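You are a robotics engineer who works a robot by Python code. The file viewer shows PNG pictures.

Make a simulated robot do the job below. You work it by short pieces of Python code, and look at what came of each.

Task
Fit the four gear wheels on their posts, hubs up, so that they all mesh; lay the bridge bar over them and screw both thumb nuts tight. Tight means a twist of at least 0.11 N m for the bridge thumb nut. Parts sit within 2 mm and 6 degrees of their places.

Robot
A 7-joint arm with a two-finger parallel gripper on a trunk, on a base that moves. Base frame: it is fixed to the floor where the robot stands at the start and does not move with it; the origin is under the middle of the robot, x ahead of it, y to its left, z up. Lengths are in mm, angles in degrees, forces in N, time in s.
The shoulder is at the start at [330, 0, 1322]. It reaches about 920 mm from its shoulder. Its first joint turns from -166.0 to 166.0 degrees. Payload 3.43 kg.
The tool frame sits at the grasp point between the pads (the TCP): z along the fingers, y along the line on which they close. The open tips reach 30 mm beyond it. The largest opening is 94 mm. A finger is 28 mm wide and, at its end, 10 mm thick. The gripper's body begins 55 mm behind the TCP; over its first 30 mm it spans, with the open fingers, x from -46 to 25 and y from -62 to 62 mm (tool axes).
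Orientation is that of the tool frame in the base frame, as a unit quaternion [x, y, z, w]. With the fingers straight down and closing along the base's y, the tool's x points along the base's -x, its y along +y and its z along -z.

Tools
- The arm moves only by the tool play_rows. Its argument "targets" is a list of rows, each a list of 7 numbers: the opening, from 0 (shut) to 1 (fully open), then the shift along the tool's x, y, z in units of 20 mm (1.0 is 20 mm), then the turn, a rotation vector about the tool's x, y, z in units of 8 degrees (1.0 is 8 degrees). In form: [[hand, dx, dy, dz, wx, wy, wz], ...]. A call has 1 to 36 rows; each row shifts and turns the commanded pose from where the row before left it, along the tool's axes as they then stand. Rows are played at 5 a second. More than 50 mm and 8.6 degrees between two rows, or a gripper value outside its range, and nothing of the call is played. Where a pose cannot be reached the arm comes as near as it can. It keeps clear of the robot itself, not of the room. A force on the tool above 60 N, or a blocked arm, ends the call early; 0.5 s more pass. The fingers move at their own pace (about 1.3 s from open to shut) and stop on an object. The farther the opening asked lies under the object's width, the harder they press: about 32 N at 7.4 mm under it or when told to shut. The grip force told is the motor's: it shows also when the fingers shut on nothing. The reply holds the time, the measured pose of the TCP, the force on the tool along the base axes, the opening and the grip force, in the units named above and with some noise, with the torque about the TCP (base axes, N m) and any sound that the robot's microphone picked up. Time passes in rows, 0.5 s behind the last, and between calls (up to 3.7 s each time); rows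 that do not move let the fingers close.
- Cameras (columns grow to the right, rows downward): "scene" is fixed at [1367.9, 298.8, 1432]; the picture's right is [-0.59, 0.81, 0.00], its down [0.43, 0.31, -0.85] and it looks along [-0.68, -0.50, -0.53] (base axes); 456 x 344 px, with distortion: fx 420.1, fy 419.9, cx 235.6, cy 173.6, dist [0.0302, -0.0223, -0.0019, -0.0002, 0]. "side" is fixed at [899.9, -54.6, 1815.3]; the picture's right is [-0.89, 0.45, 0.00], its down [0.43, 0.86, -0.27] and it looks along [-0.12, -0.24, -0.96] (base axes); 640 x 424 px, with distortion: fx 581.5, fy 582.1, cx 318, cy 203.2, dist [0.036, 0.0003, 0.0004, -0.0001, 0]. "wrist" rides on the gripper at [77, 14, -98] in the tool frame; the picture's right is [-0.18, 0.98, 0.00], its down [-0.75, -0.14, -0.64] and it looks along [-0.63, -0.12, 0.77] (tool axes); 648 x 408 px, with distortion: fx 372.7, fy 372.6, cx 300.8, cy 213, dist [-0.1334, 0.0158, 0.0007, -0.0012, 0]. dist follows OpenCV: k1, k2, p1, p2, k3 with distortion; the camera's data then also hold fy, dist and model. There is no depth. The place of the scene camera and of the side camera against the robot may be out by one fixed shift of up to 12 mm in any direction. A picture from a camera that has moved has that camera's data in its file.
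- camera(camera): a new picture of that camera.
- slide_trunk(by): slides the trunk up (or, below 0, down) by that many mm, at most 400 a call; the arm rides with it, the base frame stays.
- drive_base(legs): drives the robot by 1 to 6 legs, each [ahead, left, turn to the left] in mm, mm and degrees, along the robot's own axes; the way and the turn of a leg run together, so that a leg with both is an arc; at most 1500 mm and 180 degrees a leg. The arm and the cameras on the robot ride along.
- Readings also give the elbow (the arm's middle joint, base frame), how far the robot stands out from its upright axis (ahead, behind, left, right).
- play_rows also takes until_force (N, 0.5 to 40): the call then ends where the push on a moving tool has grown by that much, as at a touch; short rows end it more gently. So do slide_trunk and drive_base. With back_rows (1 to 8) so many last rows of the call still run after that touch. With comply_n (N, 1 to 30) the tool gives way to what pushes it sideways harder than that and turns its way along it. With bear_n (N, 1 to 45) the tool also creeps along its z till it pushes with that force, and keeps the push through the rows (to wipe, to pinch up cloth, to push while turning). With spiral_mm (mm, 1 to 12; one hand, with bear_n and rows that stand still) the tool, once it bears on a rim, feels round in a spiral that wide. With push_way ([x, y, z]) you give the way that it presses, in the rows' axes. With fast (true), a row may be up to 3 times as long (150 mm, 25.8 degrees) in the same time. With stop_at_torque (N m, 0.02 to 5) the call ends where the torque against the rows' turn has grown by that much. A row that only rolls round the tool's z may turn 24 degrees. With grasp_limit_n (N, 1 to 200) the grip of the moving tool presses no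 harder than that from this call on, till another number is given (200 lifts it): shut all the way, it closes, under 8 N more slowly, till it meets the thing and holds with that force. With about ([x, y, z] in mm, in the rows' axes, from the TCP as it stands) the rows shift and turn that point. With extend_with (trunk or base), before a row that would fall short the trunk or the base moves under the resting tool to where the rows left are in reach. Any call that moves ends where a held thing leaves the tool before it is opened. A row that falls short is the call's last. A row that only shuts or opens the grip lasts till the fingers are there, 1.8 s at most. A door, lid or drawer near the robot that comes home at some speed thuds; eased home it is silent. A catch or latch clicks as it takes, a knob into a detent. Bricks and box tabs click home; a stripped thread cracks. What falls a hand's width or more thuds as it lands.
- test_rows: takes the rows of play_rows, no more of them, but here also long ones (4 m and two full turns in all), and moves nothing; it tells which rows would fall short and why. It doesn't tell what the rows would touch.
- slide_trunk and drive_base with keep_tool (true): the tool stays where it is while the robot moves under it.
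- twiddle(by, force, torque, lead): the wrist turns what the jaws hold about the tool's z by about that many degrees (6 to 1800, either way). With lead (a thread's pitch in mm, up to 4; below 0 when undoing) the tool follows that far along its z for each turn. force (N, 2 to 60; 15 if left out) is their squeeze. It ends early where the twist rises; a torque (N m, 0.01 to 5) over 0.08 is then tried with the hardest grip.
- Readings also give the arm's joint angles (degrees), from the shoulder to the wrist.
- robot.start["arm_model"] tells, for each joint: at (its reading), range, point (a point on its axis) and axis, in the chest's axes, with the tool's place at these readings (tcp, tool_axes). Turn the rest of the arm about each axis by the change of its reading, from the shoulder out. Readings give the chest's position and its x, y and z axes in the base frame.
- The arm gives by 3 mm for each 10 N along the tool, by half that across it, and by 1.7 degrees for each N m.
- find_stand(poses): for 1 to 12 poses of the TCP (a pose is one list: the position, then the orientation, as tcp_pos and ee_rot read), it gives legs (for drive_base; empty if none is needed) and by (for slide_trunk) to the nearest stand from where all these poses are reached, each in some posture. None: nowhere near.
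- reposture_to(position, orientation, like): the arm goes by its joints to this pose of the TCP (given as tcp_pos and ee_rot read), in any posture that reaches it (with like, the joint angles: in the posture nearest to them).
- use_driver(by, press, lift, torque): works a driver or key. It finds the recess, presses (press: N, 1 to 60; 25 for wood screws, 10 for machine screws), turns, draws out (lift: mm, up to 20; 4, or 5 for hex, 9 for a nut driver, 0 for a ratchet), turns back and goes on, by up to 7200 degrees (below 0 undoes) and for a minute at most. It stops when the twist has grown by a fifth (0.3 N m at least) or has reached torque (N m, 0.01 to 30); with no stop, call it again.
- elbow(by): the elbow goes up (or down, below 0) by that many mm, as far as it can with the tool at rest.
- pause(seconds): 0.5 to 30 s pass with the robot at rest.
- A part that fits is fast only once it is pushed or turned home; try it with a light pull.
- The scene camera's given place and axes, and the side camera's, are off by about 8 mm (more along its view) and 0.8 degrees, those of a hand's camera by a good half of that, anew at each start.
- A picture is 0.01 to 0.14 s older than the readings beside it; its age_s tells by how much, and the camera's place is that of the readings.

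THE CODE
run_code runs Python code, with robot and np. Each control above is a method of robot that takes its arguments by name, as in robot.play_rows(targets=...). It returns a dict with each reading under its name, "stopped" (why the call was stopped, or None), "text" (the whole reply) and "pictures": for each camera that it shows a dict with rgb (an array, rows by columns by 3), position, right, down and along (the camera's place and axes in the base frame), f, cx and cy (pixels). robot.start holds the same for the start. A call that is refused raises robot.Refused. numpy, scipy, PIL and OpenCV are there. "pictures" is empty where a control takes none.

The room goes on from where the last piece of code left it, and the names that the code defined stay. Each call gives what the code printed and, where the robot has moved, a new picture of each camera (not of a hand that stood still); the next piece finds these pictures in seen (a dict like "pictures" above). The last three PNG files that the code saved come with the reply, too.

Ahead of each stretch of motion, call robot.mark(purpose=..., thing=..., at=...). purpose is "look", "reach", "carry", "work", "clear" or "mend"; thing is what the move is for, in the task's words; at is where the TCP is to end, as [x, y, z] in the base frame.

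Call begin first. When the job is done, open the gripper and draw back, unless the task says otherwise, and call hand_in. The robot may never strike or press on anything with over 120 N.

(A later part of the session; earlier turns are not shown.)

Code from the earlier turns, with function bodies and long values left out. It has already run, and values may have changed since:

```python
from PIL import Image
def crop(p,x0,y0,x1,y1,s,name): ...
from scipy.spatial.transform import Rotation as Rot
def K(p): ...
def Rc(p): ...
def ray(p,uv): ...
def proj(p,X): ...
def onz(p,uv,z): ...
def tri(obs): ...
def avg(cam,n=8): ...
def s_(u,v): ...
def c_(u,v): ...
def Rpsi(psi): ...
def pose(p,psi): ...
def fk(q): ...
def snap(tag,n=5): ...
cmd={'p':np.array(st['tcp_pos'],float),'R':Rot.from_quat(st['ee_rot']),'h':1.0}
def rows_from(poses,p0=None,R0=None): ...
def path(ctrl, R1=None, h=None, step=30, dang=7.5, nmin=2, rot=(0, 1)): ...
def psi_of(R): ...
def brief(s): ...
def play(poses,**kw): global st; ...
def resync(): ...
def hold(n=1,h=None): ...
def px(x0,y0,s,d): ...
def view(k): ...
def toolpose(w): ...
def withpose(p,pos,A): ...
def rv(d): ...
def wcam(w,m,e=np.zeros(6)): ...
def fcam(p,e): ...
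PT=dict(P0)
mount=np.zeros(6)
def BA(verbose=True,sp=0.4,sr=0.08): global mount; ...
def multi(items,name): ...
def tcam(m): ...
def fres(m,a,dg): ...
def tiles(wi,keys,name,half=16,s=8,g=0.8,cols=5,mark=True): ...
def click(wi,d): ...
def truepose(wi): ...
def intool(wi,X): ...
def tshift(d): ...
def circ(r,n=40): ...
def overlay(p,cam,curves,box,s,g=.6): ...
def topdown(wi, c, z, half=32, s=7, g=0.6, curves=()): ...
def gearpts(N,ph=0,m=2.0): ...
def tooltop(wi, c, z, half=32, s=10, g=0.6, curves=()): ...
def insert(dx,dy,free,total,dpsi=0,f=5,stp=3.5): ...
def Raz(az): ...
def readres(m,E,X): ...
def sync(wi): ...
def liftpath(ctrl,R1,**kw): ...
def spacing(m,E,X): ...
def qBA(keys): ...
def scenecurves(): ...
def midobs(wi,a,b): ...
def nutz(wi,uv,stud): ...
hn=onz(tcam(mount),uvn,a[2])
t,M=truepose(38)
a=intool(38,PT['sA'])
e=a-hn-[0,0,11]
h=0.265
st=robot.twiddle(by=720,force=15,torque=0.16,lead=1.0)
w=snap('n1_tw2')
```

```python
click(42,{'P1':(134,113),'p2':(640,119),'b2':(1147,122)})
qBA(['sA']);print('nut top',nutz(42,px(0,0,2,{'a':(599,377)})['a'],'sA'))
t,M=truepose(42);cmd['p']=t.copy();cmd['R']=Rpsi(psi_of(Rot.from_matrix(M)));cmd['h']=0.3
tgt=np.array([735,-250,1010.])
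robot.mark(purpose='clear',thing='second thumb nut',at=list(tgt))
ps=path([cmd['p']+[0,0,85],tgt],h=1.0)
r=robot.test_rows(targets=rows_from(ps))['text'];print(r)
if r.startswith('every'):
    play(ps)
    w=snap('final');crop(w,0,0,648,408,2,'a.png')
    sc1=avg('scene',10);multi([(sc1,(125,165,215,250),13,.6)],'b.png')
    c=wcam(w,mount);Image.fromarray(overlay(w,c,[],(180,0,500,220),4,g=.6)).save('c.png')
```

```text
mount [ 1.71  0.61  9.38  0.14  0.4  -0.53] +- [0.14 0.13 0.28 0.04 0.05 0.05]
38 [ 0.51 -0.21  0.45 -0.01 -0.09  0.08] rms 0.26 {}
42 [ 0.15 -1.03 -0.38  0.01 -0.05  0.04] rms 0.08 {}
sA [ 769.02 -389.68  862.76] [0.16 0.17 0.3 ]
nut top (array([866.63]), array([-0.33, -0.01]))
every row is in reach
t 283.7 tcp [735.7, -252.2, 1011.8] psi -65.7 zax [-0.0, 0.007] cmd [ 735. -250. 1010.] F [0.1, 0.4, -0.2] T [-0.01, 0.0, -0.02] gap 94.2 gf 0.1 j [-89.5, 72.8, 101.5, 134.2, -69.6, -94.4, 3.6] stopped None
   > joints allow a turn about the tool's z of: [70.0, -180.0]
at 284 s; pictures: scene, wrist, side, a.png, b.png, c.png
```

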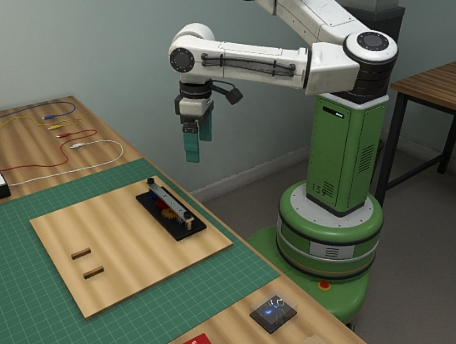

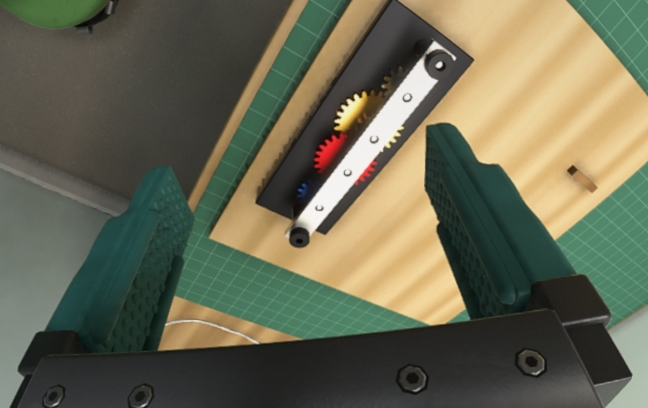

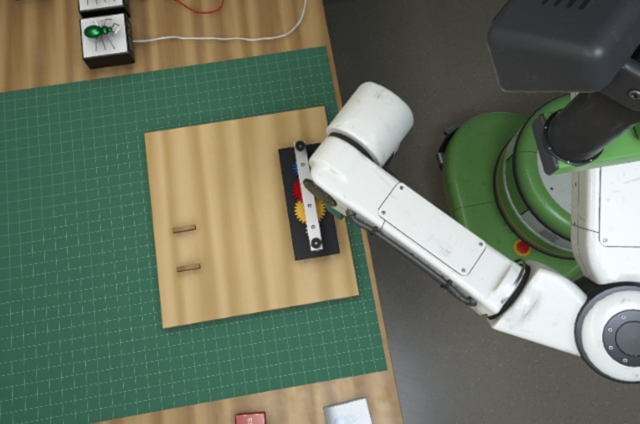

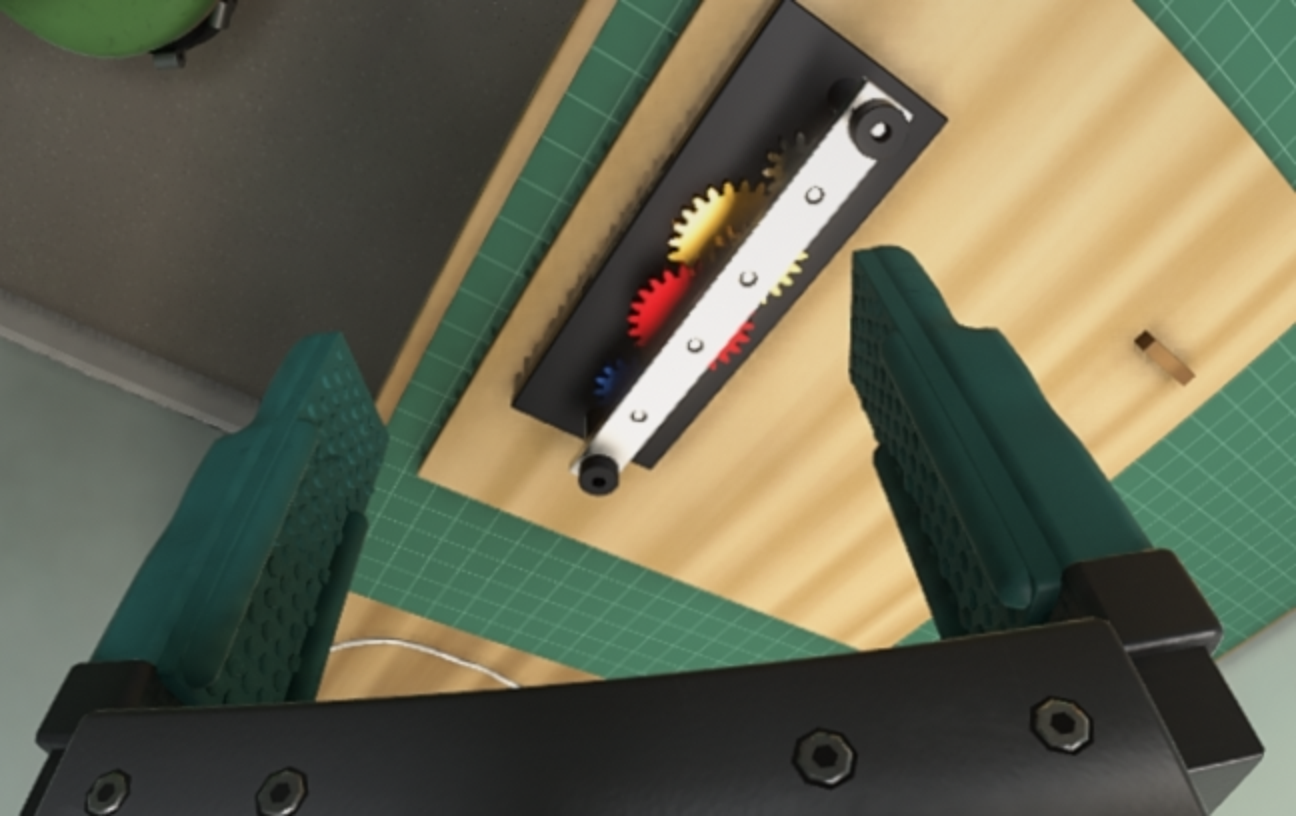

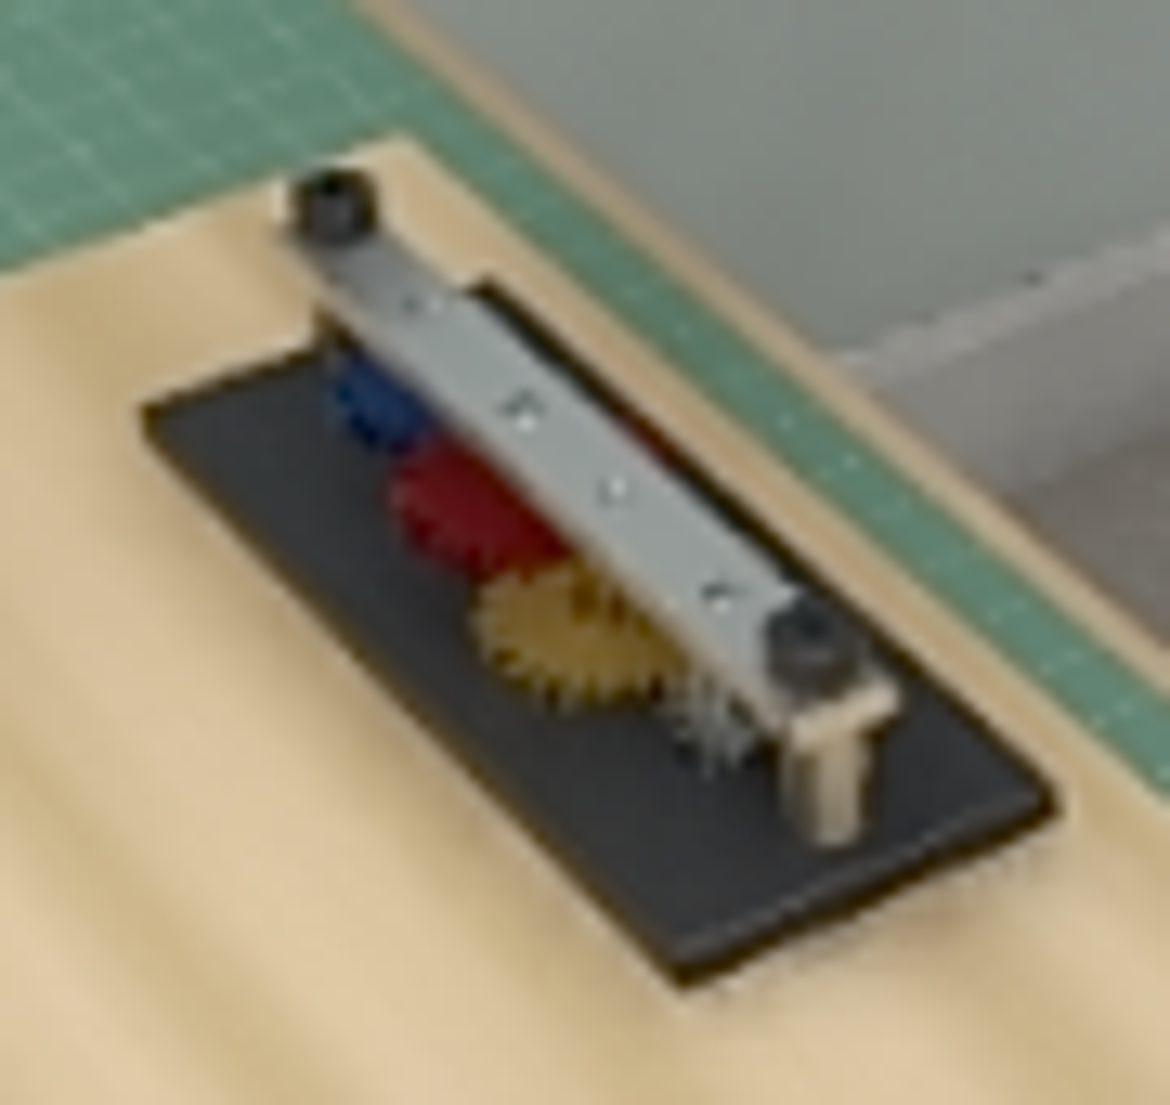

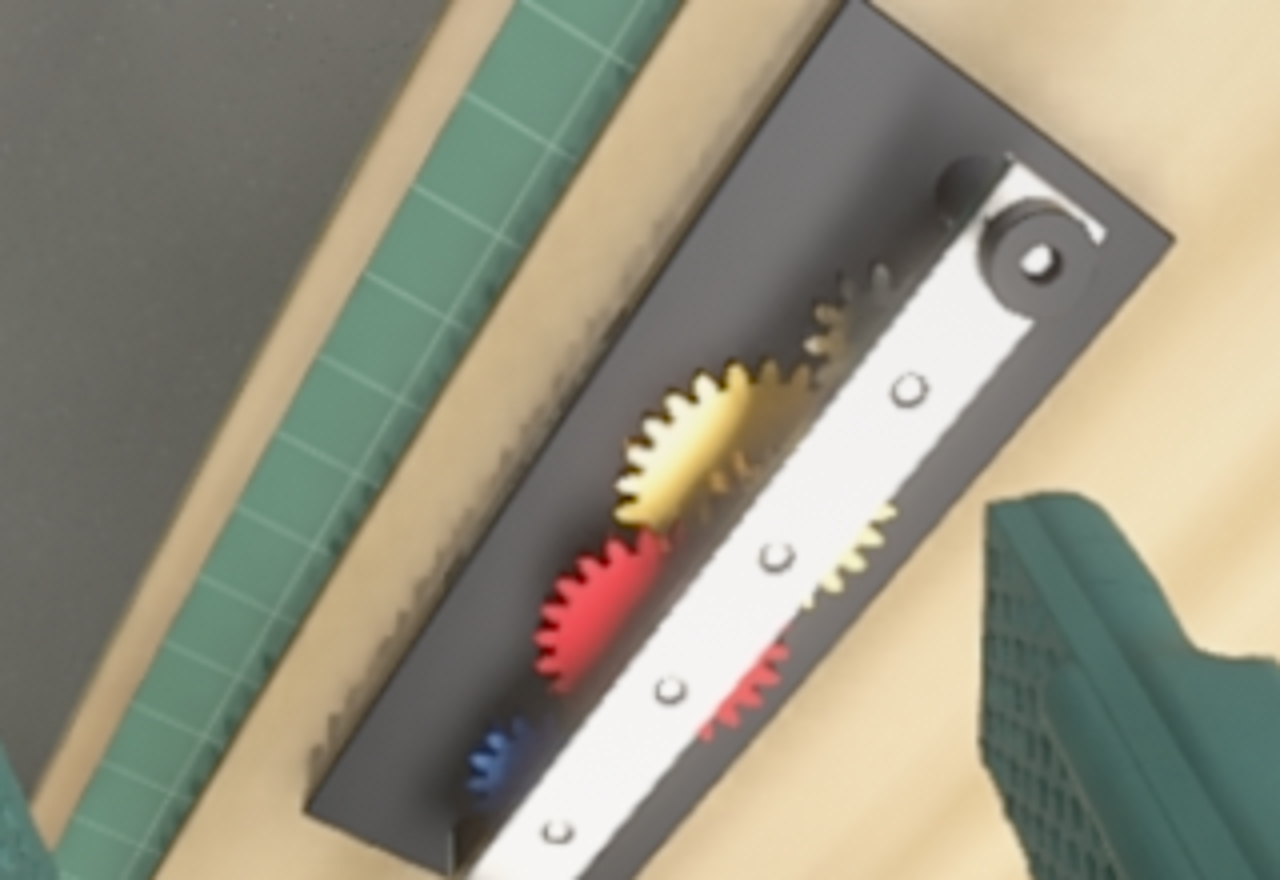

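Request:
hand_in()

```text
Handed in.
```

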